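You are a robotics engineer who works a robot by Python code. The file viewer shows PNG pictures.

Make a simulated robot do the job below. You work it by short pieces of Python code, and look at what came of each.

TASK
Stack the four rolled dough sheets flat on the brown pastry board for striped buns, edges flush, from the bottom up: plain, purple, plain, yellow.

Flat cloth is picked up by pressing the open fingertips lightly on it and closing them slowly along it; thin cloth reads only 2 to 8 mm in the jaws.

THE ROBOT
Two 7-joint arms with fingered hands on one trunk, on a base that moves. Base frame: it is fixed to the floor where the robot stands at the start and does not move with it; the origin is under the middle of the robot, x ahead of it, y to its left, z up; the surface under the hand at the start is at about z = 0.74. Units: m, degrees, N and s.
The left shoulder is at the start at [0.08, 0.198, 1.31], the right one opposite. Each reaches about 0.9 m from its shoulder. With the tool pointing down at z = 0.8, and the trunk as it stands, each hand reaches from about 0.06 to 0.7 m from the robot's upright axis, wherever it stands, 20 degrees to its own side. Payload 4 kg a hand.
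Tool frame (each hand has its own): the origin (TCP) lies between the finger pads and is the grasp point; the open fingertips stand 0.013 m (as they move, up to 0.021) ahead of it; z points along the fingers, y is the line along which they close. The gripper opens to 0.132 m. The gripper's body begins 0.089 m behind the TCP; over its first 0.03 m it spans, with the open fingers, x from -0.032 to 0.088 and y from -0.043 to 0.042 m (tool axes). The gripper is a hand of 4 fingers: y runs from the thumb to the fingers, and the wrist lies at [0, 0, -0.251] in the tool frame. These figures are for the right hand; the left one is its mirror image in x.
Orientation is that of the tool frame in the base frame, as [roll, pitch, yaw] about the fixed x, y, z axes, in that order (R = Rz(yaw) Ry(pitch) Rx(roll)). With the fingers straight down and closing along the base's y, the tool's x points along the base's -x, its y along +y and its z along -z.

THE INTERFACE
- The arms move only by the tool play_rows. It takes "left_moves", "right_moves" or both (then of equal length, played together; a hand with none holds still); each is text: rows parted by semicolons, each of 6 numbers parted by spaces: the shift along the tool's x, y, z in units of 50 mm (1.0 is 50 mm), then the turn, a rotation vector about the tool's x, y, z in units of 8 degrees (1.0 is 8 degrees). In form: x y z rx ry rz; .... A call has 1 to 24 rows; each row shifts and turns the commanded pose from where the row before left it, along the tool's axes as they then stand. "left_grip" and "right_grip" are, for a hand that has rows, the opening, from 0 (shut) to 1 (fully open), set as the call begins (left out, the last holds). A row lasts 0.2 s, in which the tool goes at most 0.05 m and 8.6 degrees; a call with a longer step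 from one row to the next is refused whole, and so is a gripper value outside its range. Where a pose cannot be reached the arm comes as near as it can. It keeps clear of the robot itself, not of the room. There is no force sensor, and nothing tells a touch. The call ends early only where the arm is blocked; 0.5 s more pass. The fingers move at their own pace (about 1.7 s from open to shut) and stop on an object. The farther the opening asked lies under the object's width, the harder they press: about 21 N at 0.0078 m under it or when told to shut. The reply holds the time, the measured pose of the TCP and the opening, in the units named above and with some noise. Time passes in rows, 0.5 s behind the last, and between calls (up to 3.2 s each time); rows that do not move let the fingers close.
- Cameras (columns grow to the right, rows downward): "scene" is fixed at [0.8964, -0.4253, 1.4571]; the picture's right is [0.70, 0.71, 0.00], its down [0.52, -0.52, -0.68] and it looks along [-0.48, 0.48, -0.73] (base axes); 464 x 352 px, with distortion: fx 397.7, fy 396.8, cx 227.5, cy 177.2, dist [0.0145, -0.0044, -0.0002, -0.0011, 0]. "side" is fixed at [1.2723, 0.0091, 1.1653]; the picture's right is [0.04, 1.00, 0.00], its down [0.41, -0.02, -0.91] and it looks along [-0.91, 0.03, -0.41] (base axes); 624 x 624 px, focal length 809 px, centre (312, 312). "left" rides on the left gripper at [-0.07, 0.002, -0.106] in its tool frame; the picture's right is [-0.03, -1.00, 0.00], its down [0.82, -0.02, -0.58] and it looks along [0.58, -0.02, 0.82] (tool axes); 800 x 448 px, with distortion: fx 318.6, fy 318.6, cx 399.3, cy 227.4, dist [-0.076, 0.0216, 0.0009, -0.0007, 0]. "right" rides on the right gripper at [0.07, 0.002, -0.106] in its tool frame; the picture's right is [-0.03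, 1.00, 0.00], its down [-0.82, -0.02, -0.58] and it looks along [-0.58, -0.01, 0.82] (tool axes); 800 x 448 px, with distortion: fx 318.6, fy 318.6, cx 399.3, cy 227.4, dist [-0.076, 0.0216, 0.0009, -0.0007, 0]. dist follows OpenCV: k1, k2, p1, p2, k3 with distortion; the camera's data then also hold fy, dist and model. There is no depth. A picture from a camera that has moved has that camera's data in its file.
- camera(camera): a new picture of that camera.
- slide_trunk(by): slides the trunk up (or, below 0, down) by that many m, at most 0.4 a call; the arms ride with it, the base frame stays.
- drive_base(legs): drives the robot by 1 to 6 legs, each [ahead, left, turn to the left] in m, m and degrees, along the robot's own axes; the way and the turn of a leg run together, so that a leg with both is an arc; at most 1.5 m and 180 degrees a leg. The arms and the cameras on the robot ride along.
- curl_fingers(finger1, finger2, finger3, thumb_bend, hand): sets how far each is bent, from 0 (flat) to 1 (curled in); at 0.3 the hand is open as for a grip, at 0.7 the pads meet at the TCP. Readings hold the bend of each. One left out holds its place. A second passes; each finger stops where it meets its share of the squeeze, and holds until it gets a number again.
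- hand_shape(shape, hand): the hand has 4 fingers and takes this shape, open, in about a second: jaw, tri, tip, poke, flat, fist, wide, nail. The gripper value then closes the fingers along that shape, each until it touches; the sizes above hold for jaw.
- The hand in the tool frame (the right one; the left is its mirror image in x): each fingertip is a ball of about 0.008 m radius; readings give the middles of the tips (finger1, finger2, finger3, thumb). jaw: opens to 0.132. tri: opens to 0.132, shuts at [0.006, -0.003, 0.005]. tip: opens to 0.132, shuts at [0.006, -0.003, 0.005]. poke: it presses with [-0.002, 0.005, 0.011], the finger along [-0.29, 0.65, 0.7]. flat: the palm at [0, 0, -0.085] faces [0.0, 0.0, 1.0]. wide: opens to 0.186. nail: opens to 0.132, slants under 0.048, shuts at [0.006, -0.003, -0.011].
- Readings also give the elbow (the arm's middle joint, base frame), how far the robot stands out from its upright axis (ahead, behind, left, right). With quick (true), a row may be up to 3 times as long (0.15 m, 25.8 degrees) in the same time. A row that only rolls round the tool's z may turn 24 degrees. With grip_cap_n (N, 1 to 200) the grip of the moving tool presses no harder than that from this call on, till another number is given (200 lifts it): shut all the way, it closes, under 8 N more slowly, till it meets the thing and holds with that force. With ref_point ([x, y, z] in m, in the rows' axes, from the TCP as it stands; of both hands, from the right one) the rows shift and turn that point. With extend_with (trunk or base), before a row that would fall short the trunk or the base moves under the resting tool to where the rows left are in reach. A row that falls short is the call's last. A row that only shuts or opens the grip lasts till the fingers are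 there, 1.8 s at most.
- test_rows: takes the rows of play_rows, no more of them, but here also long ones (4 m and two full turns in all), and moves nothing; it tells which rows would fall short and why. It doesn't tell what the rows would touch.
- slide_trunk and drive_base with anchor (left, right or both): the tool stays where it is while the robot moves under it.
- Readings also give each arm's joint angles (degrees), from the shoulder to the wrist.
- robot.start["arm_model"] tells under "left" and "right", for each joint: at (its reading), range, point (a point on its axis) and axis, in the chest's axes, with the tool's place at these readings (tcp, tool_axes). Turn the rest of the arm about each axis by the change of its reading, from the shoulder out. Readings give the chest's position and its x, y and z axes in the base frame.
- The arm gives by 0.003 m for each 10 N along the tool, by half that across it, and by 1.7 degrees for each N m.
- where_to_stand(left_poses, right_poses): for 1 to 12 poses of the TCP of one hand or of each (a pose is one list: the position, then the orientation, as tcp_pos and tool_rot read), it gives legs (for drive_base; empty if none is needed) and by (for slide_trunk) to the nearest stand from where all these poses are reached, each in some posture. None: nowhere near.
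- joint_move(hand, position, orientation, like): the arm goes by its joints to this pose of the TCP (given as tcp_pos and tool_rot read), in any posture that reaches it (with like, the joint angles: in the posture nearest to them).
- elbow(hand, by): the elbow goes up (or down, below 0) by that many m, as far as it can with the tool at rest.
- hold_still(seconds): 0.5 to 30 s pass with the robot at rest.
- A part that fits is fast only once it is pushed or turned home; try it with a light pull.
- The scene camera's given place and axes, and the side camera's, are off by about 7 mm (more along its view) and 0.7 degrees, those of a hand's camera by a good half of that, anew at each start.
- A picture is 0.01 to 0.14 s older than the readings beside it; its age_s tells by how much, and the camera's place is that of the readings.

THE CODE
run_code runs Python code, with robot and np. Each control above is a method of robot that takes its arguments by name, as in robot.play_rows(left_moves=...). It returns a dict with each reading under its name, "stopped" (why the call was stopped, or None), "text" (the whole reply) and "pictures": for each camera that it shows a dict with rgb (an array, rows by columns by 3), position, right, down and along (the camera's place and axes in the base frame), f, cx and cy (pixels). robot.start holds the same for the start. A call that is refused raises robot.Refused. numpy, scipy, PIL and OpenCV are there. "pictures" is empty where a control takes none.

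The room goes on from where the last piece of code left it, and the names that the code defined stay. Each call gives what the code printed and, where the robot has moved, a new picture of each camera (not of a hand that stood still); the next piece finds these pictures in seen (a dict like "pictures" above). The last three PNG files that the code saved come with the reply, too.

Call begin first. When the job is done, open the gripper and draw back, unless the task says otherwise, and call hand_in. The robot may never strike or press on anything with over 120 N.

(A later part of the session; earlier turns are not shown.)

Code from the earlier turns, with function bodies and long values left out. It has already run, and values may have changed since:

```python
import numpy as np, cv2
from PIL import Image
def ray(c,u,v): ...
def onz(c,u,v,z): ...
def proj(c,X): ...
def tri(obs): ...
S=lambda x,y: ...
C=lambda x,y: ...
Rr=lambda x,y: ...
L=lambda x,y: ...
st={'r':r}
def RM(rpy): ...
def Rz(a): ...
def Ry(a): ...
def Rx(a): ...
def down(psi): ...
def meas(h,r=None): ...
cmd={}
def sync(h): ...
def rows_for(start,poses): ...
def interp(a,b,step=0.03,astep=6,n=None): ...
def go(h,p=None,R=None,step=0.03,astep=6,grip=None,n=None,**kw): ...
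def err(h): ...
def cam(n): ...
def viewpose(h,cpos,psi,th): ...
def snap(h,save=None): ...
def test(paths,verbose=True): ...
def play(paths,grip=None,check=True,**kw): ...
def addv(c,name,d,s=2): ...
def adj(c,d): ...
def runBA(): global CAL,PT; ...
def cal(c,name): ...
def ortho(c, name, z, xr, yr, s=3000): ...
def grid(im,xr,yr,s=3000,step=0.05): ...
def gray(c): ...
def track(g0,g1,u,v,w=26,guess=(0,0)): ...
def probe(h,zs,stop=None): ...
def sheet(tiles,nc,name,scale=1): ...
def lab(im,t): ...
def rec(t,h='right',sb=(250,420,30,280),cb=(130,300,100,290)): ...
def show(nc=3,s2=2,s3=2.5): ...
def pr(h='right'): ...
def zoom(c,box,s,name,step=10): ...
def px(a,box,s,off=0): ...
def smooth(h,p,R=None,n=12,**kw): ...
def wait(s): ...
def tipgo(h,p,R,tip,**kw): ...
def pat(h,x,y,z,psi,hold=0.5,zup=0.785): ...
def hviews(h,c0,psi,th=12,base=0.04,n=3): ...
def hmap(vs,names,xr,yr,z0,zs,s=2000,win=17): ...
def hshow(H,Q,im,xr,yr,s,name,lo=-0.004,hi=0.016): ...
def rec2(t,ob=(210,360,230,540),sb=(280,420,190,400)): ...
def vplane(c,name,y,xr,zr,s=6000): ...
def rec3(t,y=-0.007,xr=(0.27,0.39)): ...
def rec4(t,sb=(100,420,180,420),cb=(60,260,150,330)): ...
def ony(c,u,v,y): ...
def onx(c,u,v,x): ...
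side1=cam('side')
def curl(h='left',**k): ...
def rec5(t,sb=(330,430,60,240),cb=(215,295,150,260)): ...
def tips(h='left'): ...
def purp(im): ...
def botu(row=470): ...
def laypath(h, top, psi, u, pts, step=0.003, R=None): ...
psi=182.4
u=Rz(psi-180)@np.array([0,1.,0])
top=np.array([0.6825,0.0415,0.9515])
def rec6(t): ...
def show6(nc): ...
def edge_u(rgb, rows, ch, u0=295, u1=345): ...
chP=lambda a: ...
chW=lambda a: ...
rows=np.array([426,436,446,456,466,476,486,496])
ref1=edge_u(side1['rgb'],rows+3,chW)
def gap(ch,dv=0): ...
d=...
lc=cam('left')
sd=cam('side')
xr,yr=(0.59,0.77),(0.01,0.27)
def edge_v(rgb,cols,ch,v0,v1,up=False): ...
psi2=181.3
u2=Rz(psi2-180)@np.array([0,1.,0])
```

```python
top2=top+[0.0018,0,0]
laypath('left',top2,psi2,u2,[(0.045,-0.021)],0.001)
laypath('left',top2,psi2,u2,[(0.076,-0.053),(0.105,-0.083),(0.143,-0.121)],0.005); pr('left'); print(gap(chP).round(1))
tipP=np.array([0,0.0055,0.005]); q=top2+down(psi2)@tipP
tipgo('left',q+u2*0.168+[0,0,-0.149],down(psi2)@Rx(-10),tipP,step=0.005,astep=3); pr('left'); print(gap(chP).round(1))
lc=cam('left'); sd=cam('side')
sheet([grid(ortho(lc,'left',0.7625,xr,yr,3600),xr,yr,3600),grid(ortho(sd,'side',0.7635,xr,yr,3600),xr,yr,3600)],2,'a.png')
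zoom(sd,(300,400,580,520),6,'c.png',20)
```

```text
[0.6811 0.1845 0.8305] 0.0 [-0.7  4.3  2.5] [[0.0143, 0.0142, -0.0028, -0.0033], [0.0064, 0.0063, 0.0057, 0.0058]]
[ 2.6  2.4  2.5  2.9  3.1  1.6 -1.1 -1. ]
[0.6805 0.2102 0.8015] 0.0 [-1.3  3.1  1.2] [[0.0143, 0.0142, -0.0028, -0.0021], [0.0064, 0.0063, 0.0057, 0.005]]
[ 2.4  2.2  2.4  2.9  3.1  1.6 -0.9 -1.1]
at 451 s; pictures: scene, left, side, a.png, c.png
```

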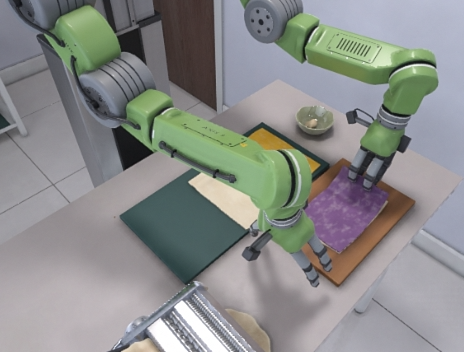

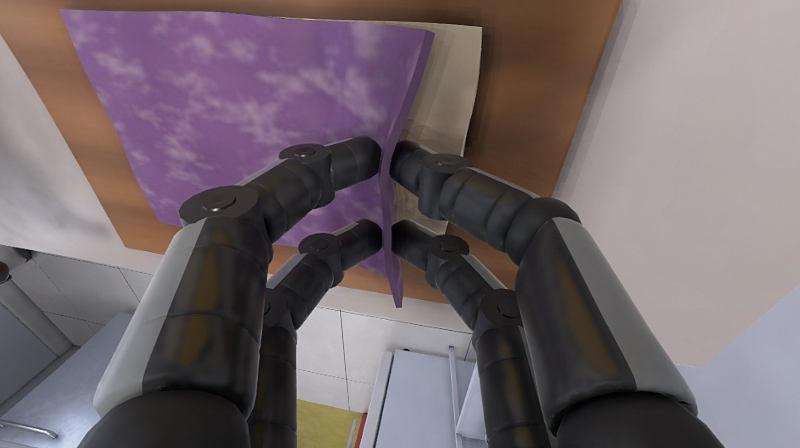

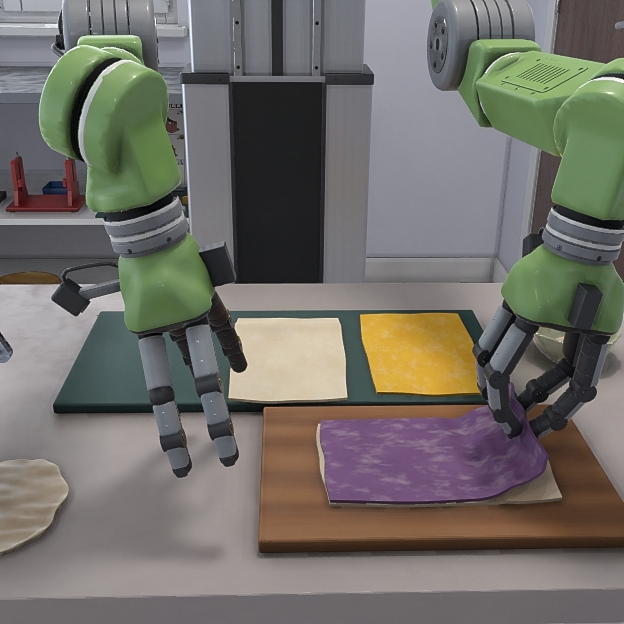

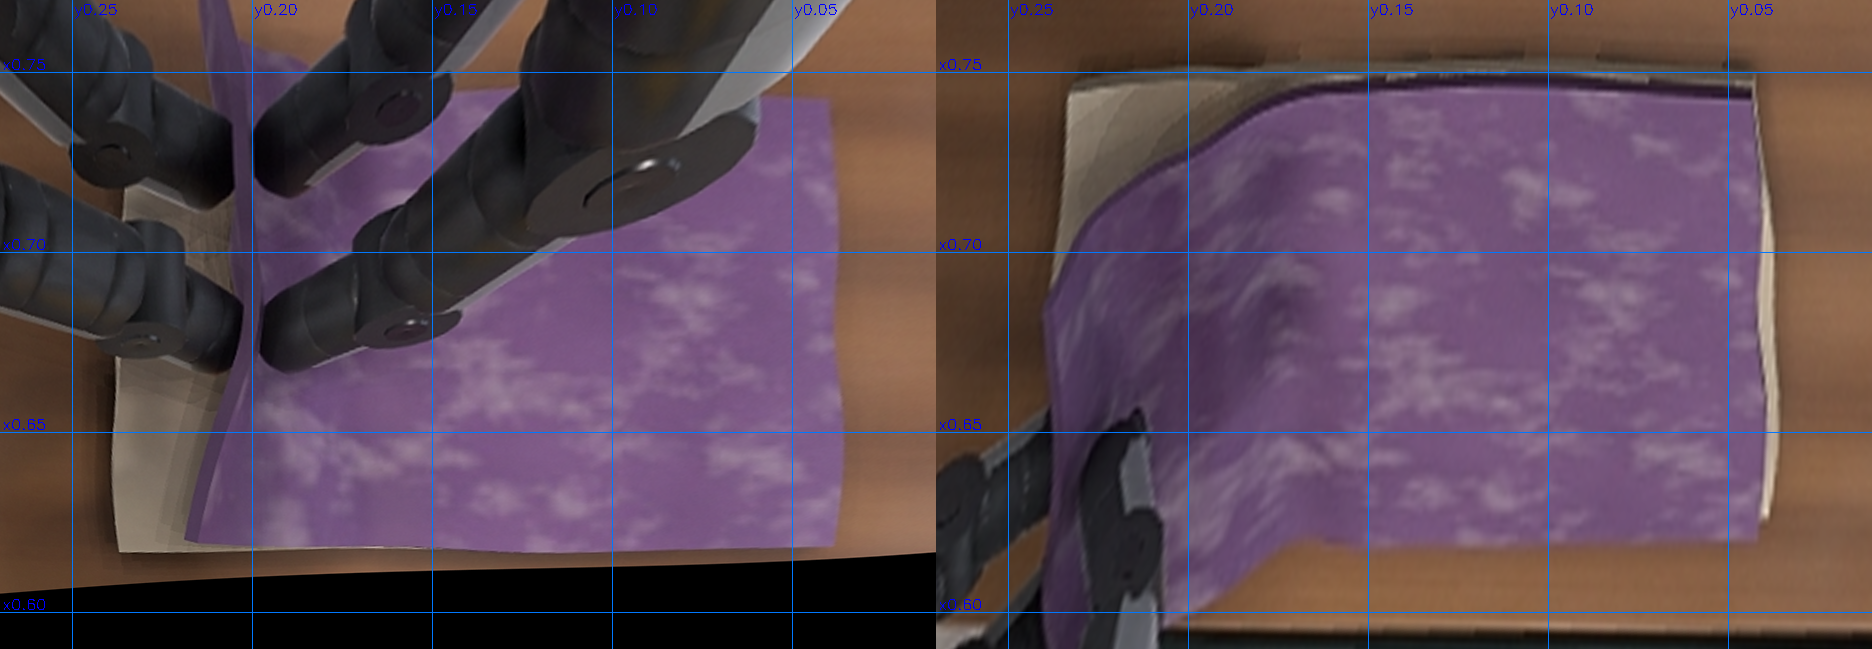

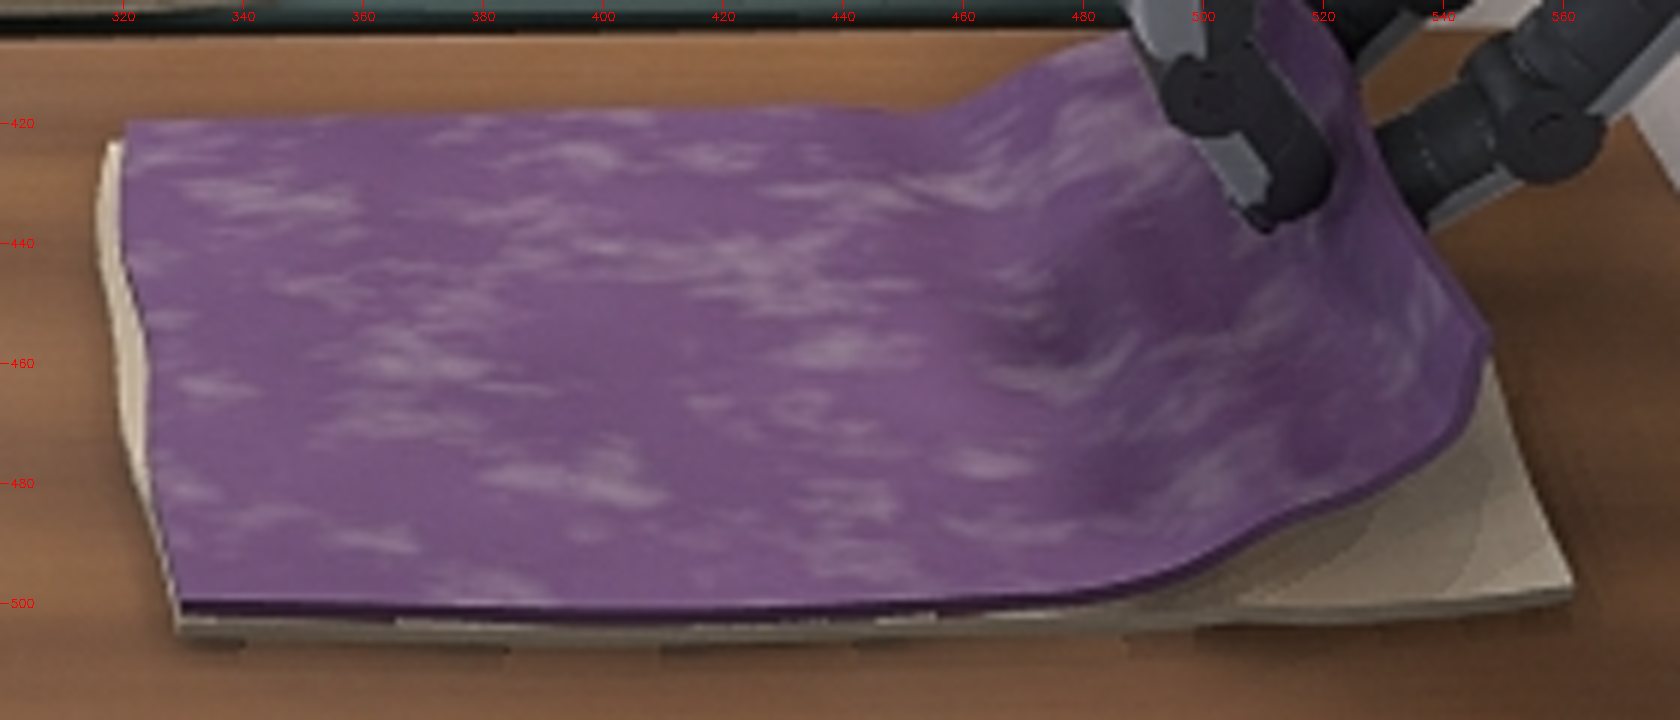

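```python
sb=(330,560,380,624); cb=(110,290,250,420)
tipgo('left',q+u2*0.1805+[0,0,-0.171],down(psi2)@Rx(-14),tipP,step=0.004,astep=3); pr('left'); rec4('low',sb,cb)
tipgo('left',q+u2*0.183+[0,0,-0.173],down(psi2)@Rx(-7),tipP,n=4)
go('left',cmd['left'][0]+[0,0.003,0],grip=0.22,n=3); pr('left'); rec4('open',sb,cb)
go('left',cmd['left'][0]+[0,0,0.06],down(180),step=0.01); rec4('up',sb,cb); print(gap(chP).round(1))
show(3,2.4,3.5)
```

```text
[0.6802 0.223  0.779 ] 0.0 [-2.7  4.   1.9] [[0.0143, 0.0142, -0.0028, -0.0021], [0.0064, 0.0063, 0.0057, 0.005]]
[0.6801 0.228  0.7778] 0.0302 [-0.6  4.  -0.1] [[0.022, 0.0226, -0.0224, -0.0231], [0.0058, 0.0054, 0.0042, 0.0048]]
[ 2.6  2.4  2.6  3.1  3.7  2.4 -0.1 -0.3]
at 456 s; pictures: scene, left, side, a.png, b.png, c.png
```

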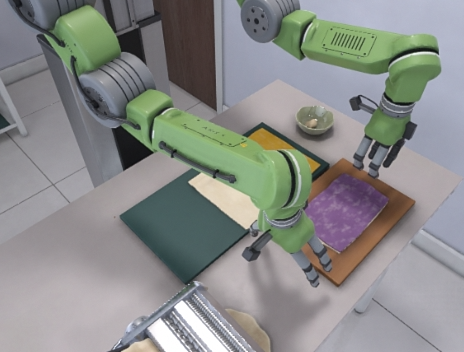

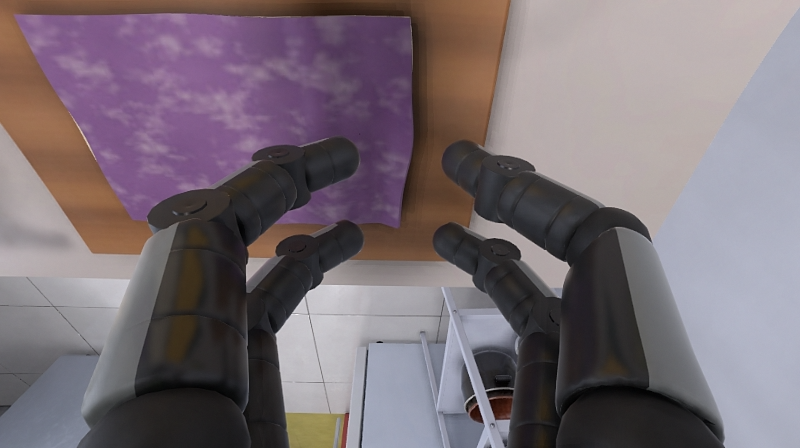

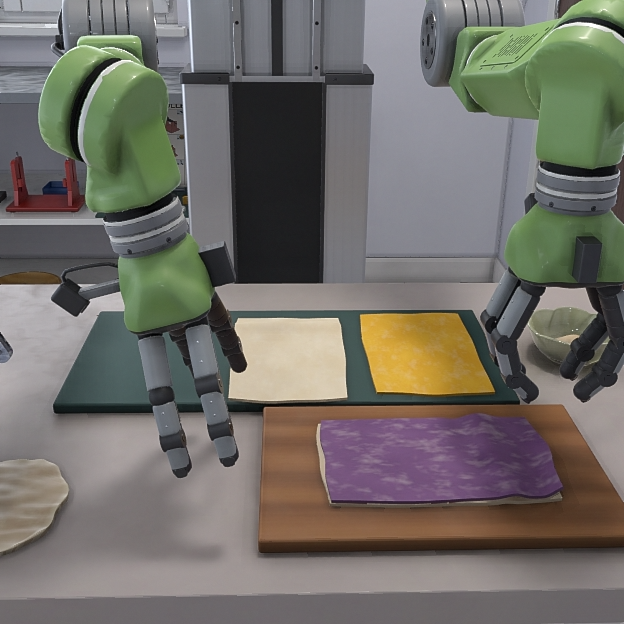

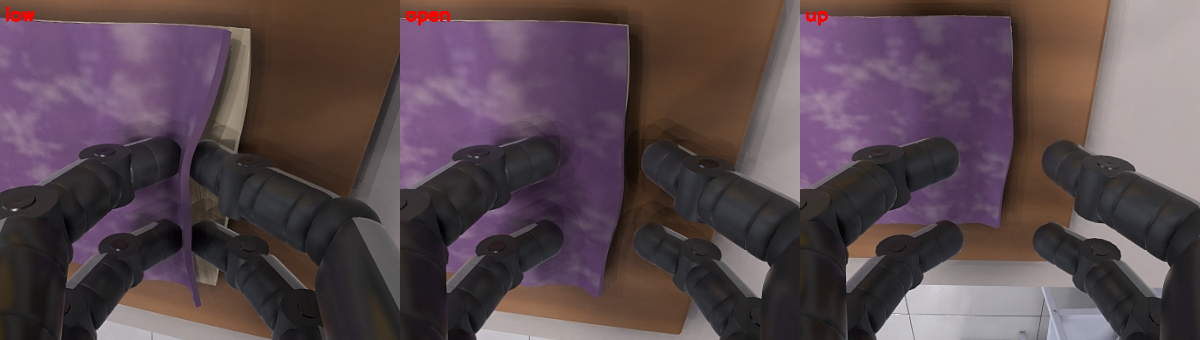

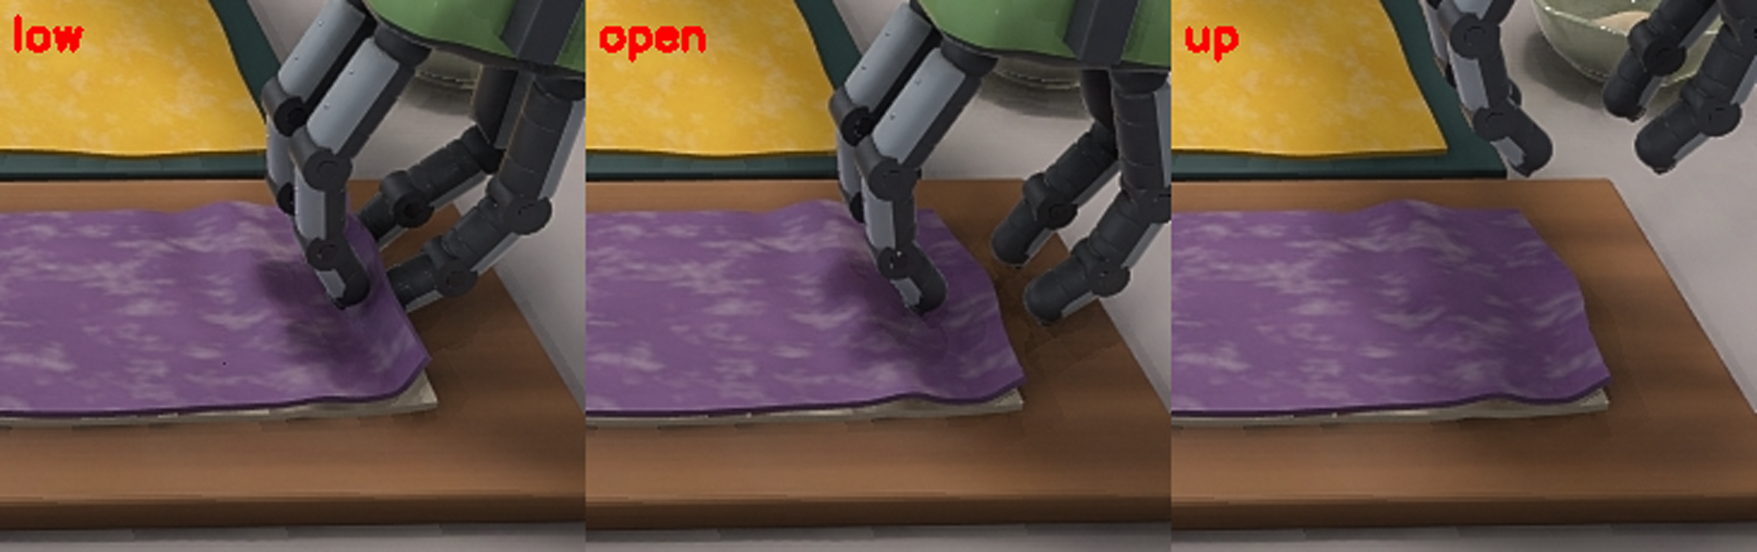

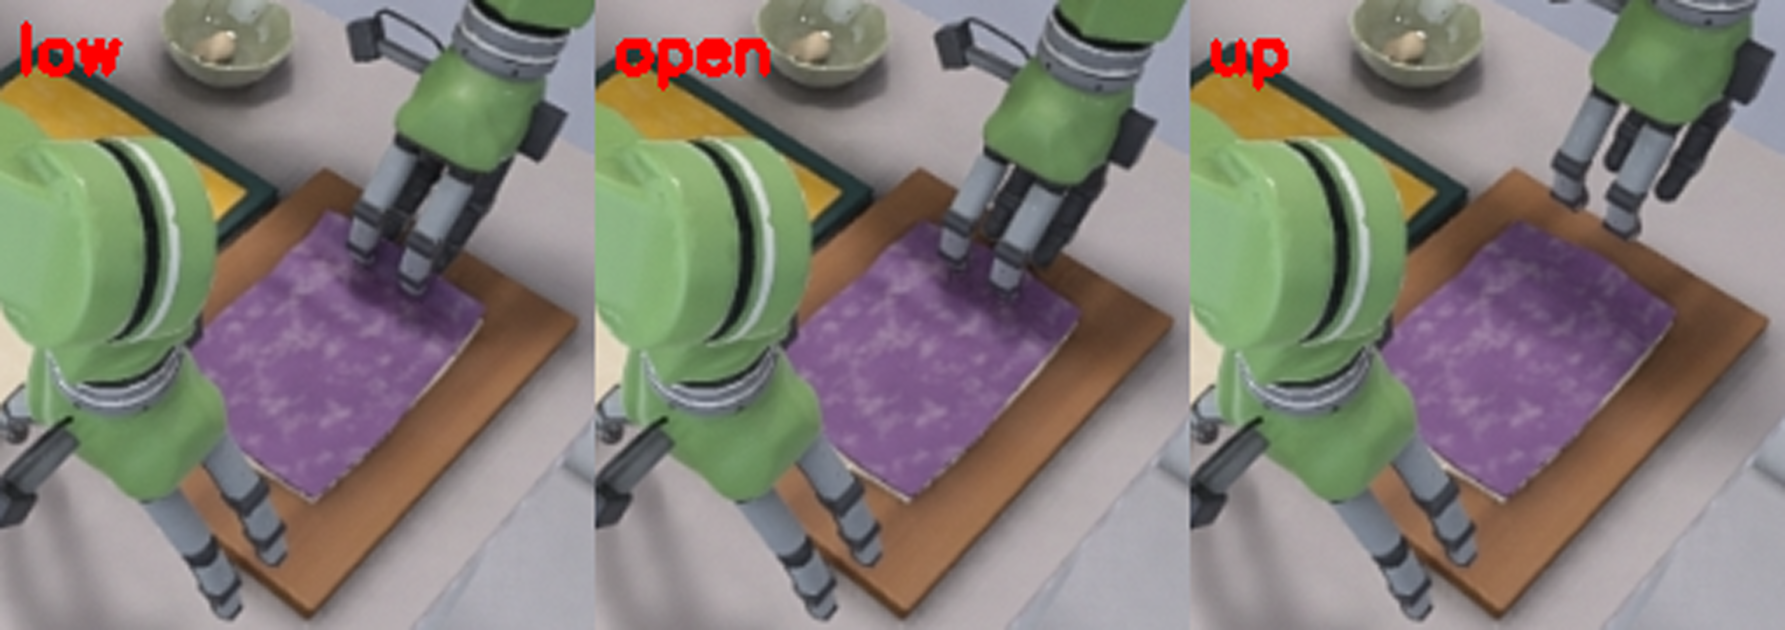

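```python
cmd['left']=(cmd['left'][0]+np.array([-.0005,.0025,.001]),cmd['left'][1])
curl(finger1=0.625,finger2=0.625,finger3=0.625,thumb_bend=0.625); pr('left')
for x in [0.680,0.716,0.644,0.698,0.662]:
    print(pat('left',x,0.2115,0.7695,180,hold=0.6,zup=0.79)); 
    if x in (0.716,0.644): pass
go('left',[0.68,0.21,0.84]); print(gap(chP).round(1))
go('right',[0.62,-0.10,0.88],down(90)); go('right',[0.46,-0.17,0.89],step=0.04)
vs=hviews('left',[0.655,0.135,1.0],180,th=20,base=0.035)
xr,yr=(0.60,0.77),(0.015,0.26)
H,Q=hmap(vs,['left']*3,xr,yr,0.7625,np.arange(-0.008,0.014,0.0005),3600,28)
hshow(H,Q,ortho(vs[1],'left',0.7625,xr,yr,3600),xr,yr,3600,'a.png',-0.004,0.008)
for x in [0.63,0.655,0.68,0.705,0.73]:
    print(x,[round(H[int((xr[1]-x)*3600),int((yr[1]-y)*3600)]*1000,1) for y in np.arange(0.05,0.24,0.01)])
zoom(cam('side'),(300,400,580,520),6,'c.png',20)
```

```text
[0.6796 0.2305 0.8388] 0.0275 [ 0.9 -0.2  0.5] [[0.0221, 0.0206, -0.0218, -0.0211], [0.0053, 0.005, 0.0047, 0.0052]]
[-1.2  0.8  4.2]
[1.1 0.7 2.8]
[-0.8  0.8  2.4]
[-0.5  0.5  3.6]
[-0.6 -0.3  3.2]
[ 2.6  2.4  2.6  3.3  3.7  2.3 -0.1 -0.3]
0.63 [np.float64(7.0), np.float64(6.5), np.float64(6.5), np.float64(6.5), np.float64(7.0), np.float64(6.5), np.float64(6.5), np.float64(7.0), np.float64(7.0), np.float64(7.0), np.float64(7.5), np.float64(7.5), np.float64(8.0), np.float64(9.5), np.float64(11.0), np.float64(9.0), np.float64(7.5), np.float64(7.0), np.float64(3.5)]
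0.655 [np.float64(13.5), np.float64(7.0), np.float64(6.5), np.float64(7.0), np.float64(6.5), np.float64(7.0), np.float64(7.0), np.float64(7.0), np.float64(7.0), np.float64(7.5), np.float64(8.0), np.float64(7.5), np.float64(7.5), np.float64(9.5), np.float64(10.5), np.float64(9.5), np.float64(7.5), np.float64(7.5), np.float64(9.5)]
0.68 [np.float64(8.5), np.float64(7.5), np.float64(7.5), np.float64(7.5), np.float64(7.5), np.float64(8.0), np.float64(5.5), np.float64(7.5), np.float64(7.5), np.float64(7.5), np.float64(8.0), np.float64(8.0), np.float64(8.0), np.float64(7.5), np.float64(10.5), np.float64(12.5), np.float64(8.5), np.float64(8.0), np.float64(13.0)]
0.705 [np.float64(11.5), np.float64(6.5), np.float64(7.5), np.float64(7.5), np.float64(7.5), np.float64(7.5), np.float64(7.5), np.float64(7.0), np.float64(7.5), np.float64(7.5), np.float64(8.0), np.float64(7.5), np.float64(8.5), np.float64(10.0), np.float64(11.0), np.float64(9.5), np.float64(8.5), np.float64(9.0), np.float64(13.5)]
0.73 [np.float64(9.0), np.float64(7.5), np.float64(8.0), np.float64(8.0), np.float64(9.5), np.float64(7.5), np.float64(7.5), np.float64(8.0), np.float64(8.0), np.float64(8.0), np.float64(7.5), np.float64(8.0), np.float64(8.0), np.float64(10.0), np.float64(11.0), np.float64(10.0), np.float64(9.0), np.float64(9.5), np.float64(13.5)]
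at 485 s; pictures: scene, right, left, side, a.png, c.png
```

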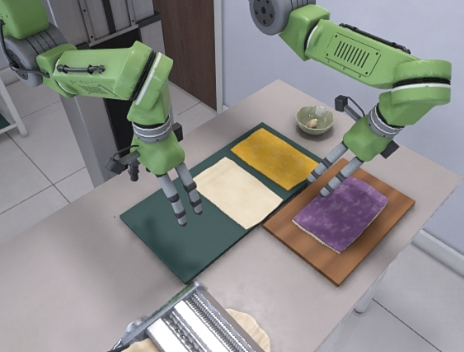

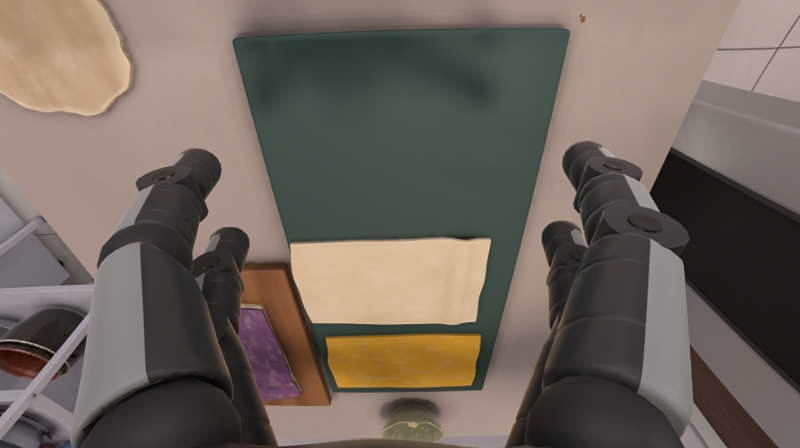

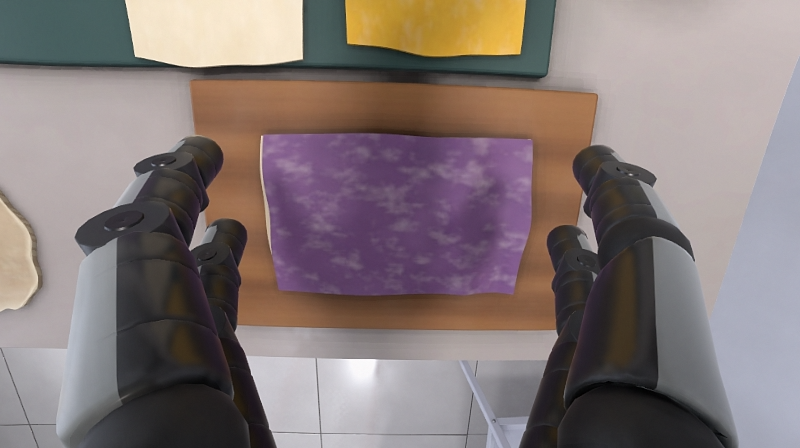

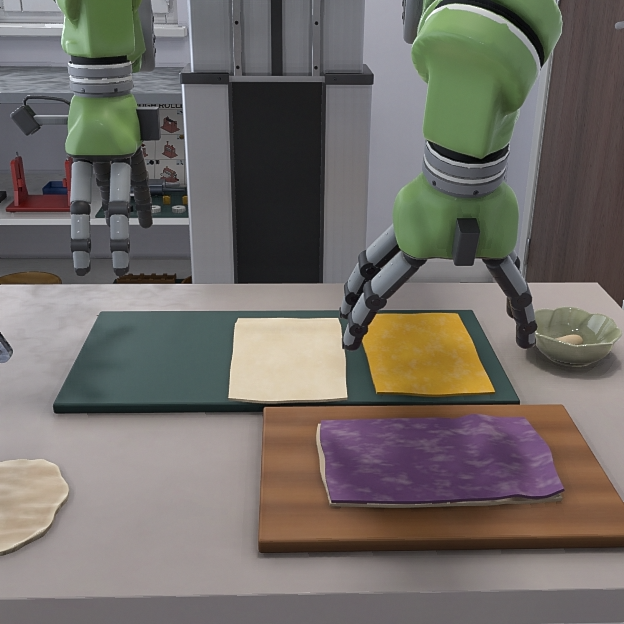

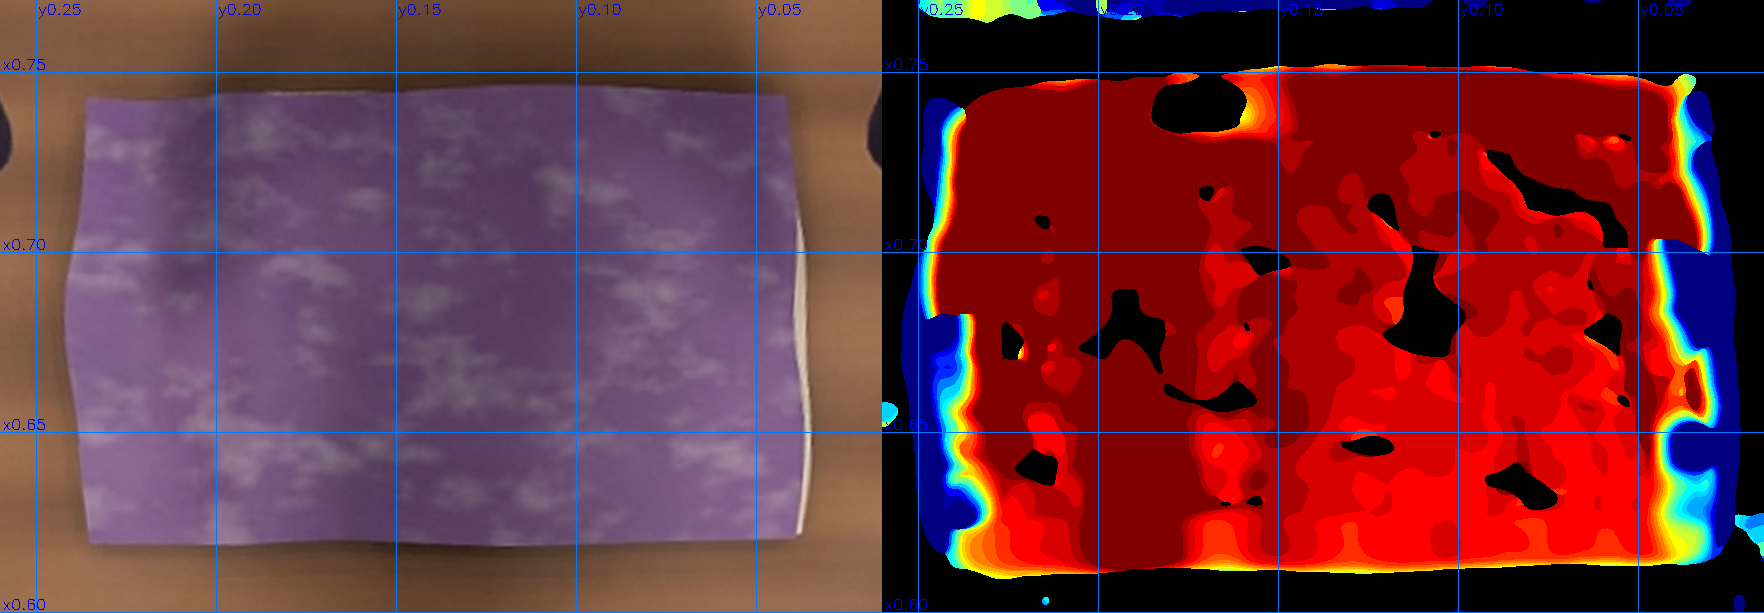

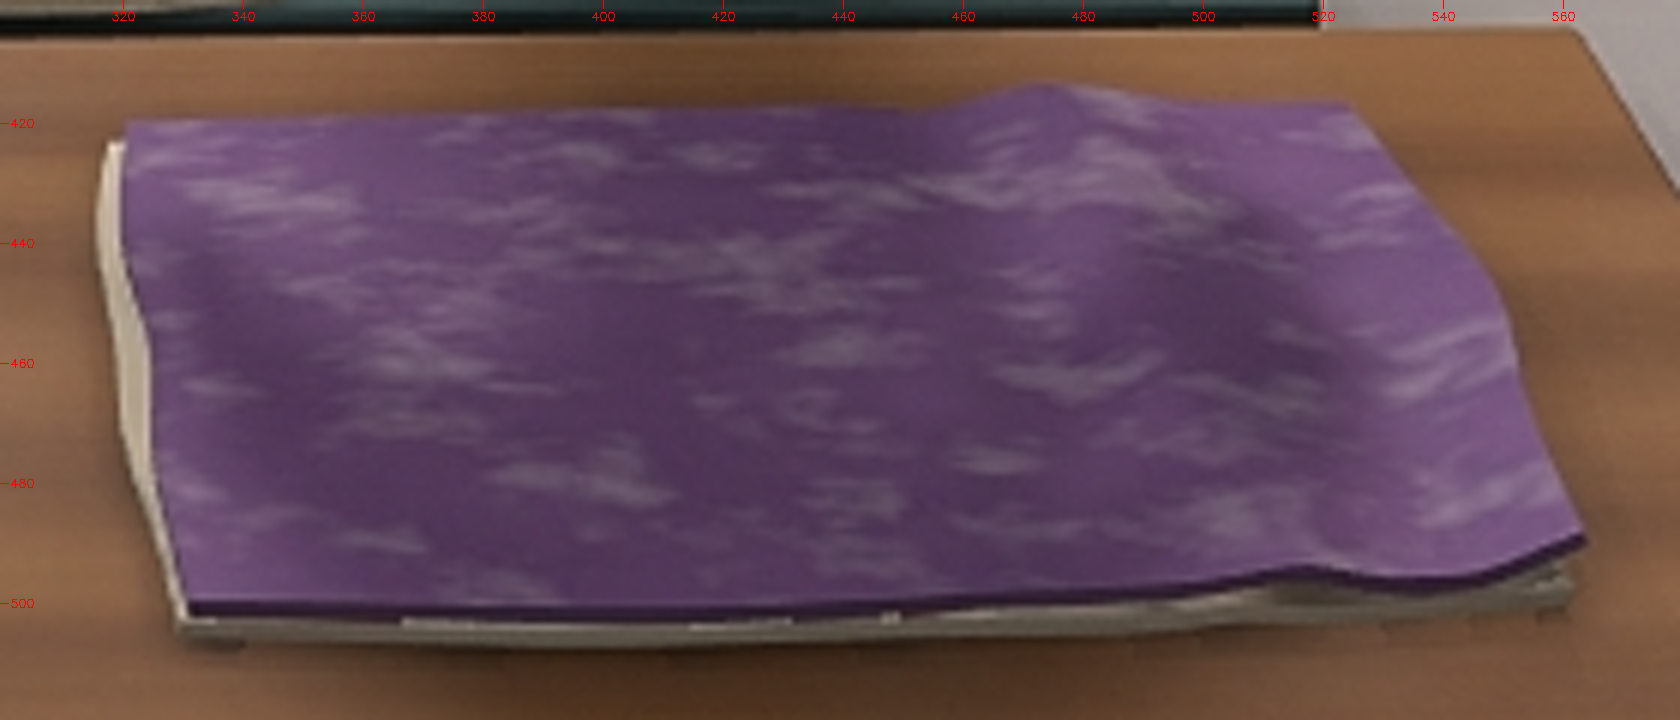

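```python
import inspect
pr('left');pr('right')
```

```text
[0.6495 0.137  0.8765] 0.1318 [-0.7 -0.1  0.1] [[0.0737, 0.0739, -0.0748, -0.0742], [0.0054, 0.0061, 0.0044, 0.0059]]
[ 0.46 -0.17  0.89] 0.1307 [ 0.9  2.3 -2.9] [[0.0736, 0.0736, -0.0745, -0.0736], [0.0053, 0.0064, 0.0056, 0.0056]]
at 485 s; pictures: none, as the robot has not moved
```

```python
for n in ['scene','side','left']:
    Image.fromarray(cam(n)['rgb']).save({'scene':'a','side':'b','left':'c'}[n]+'.png')
```

```text
at 485 s; pictures: a.png, b.png, c.png
```

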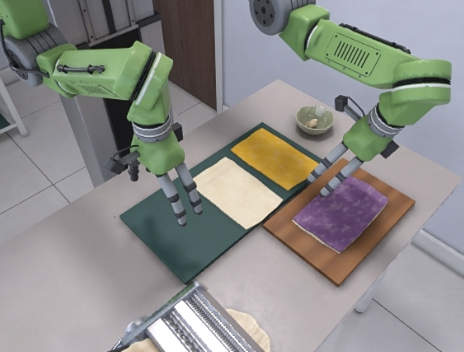

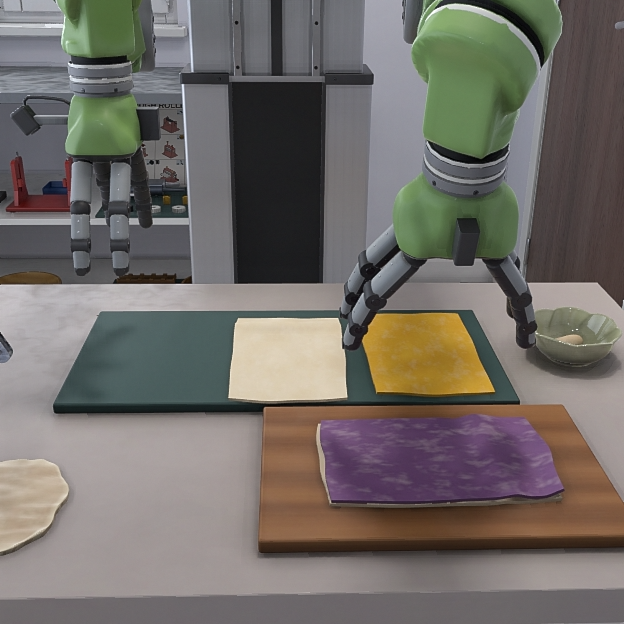

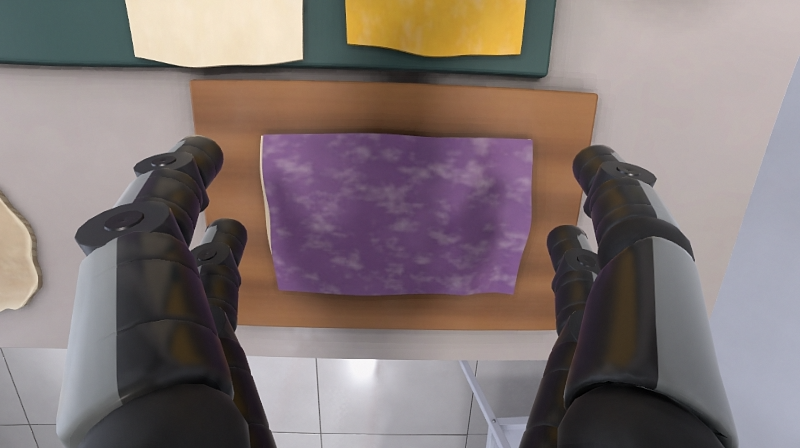

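```python
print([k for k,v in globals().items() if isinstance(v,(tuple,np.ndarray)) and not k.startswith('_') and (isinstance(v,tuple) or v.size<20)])
r=st['r']; print({k:v for k,v in r.items() if k not in('text','pictures')})
OBN=viewpose('right',[0.335,-0.22,0.87],90,-25); print(OBN[0])
print(test({'right':interp(cmd['right'],OBN)})[0])
ps=interp(cmd['left'],([0.55,0.10,0.90],down(150)))+interp((np.array([0.55,0.10,0.90]),down(150)),([0.38,0.012,0.86],down(90)))
print(len(ps)); print(test({'left':ps[:24]})[0])
```

```text
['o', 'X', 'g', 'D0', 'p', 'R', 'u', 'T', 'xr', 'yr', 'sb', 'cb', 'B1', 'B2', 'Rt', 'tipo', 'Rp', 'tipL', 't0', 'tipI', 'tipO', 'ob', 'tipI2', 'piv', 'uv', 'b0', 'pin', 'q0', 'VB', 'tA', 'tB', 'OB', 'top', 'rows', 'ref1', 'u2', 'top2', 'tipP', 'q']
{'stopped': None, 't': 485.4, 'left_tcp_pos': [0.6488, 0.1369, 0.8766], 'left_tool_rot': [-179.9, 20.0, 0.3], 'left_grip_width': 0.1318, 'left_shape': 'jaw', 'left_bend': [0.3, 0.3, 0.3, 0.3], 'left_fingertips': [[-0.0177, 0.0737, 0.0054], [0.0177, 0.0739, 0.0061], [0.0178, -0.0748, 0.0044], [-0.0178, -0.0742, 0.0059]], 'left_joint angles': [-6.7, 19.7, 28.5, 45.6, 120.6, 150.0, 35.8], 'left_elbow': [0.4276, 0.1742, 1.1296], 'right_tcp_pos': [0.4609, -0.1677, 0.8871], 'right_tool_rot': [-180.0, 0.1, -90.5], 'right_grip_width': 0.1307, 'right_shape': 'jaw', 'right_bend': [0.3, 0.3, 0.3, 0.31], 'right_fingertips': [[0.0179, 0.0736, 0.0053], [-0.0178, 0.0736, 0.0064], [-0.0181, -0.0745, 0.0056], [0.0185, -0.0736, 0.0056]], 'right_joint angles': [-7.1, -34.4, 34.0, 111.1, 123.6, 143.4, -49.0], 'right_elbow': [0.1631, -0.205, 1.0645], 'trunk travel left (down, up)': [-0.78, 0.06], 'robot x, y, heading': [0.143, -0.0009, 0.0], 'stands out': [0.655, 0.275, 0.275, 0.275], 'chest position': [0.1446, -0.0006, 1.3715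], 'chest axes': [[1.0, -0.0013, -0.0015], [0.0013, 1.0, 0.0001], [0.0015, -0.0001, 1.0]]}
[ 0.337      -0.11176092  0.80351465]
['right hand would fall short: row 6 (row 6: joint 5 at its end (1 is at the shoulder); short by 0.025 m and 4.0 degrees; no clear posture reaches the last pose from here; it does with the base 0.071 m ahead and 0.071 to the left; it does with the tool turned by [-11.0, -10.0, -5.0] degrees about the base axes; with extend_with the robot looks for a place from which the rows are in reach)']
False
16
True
at 485 s; pictures: scene, side
```

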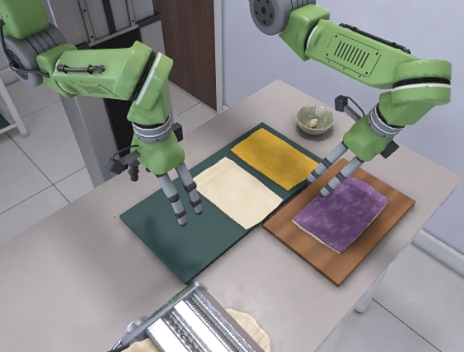

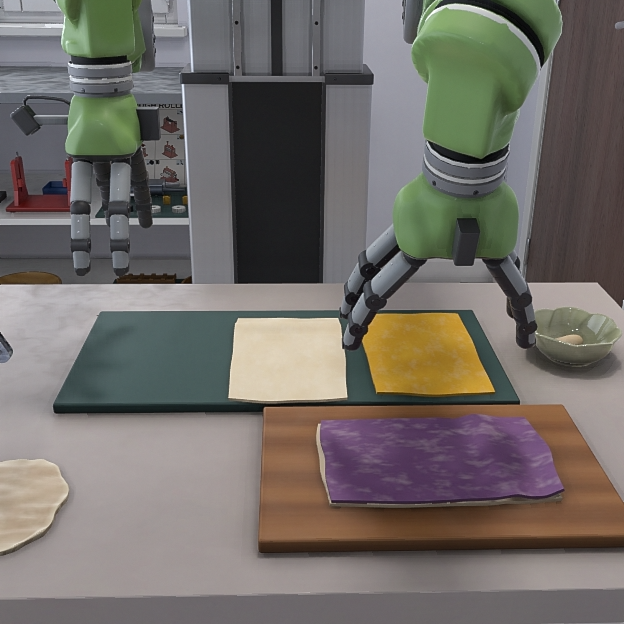

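```python
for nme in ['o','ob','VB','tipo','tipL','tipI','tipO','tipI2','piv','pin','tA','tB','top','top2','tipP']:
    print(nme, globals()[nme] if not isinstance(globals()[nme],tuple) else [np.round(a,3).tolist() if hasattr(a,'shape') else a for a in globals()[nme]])
for cp,psi,th in [([0.335,-0.20,0.875],90,-15),([0.335,-0.18,0.875],90,-10),([0.335,-0.16,0.875],90,-10),([0.35,-0.18,0.875],100,-15),([0.36,-0.18,0.875],100,-20),([0.335,-0.18,0.875],80,-15),([0.335,-0.18,0.875],70,-20),([0.335,-0.18,0.875],90,-15)]:
    P=viewpose('right',cp,psi,th); ok,t=test({'right':interp(cmd['right'],P)},False); print(cp,psi,th,P[0].round(3),ok)
```

```text
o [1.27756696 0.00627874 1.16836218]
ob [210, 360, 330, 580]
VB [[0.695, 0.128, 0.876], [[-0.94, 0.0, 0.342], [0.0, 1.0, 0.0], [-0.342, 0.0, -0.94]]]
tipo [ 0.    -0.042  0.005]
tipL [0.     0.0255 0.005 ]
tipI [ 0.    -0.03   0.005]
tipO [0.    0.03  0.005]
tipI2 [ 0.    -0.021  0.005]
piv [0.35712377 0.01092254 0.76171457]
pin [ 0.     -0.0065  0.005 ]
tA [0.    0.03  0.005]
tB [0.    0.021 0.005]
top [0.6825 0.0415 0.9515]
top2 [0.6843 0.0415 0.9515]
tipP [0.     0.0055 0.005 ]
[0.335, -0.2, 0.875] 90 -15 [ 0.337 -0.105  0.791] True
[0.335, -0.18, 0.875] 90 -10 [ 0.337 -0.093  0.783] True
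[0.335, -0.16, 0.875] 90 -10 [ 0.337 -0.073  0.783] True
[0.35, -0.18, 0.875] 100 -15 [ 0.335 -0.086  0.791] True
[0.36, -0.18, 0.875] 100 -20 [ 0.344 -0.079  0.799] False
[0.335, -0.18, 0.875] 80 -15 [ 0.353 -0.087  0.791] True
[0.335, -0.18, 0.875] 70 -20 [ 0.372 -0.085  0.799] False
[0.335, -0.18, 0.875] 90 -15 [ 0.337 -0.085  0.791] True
at 485 s; pictures: scene, side
```

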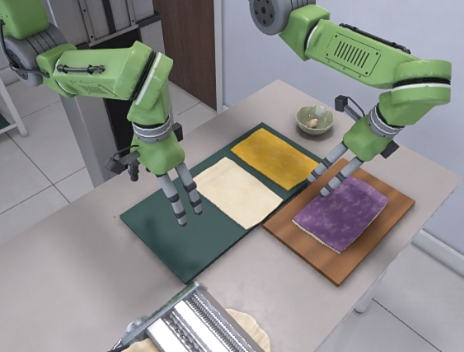

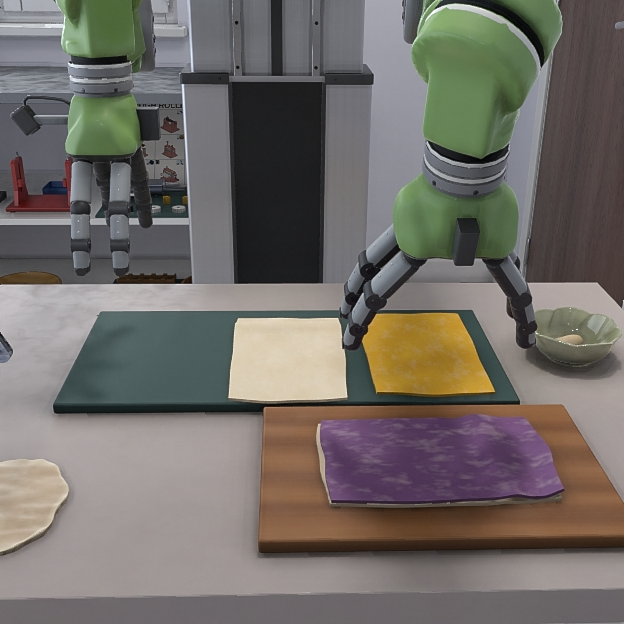

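```python
sync('right'); 
OBN=viewpose('right',[0.335,-0.20,0.875],90,-15)
go('right',[0.35,-0.12,0.83],OBN[1]); go('right',*OBN)
go('left',[0.55,0.10,0.90],down(150)); go('left',[0.40,0.012,0.85],down(90)); wait(0.5)
pr('left');pr('right')
L=cam('left'); Rr=cam('right')
xr=(0.30,0.60); yr=(-0.09,0.26)
Image.fromarray(grid(ortho(L,'left',0.757,xr,yr),xr,yr)).save('a.png')
Image.fromarray(grid(ortho(Rr,'right',0.757,xr,yr),xr,yr)).save('b.png')
```

```text
[0.4   0.012 0.85 ] 0.1318 [-0.3  1.  -1.5] [[0.0737, 0.0739, -0.0748, -0.0742], [0.0054, 0.0061, 0.0044, 0.0059]]
[ 0.337  -0.105   0.7907] 0.1307 [-0.7 -1.   2.2] [[0.0736, 0.0736, -0.0745, -0.0736], [0.0053, 0.0064, 0.0056, 0.0056]]
at 493 s; pictures: scene, right, left, side, a.png, b.png
```

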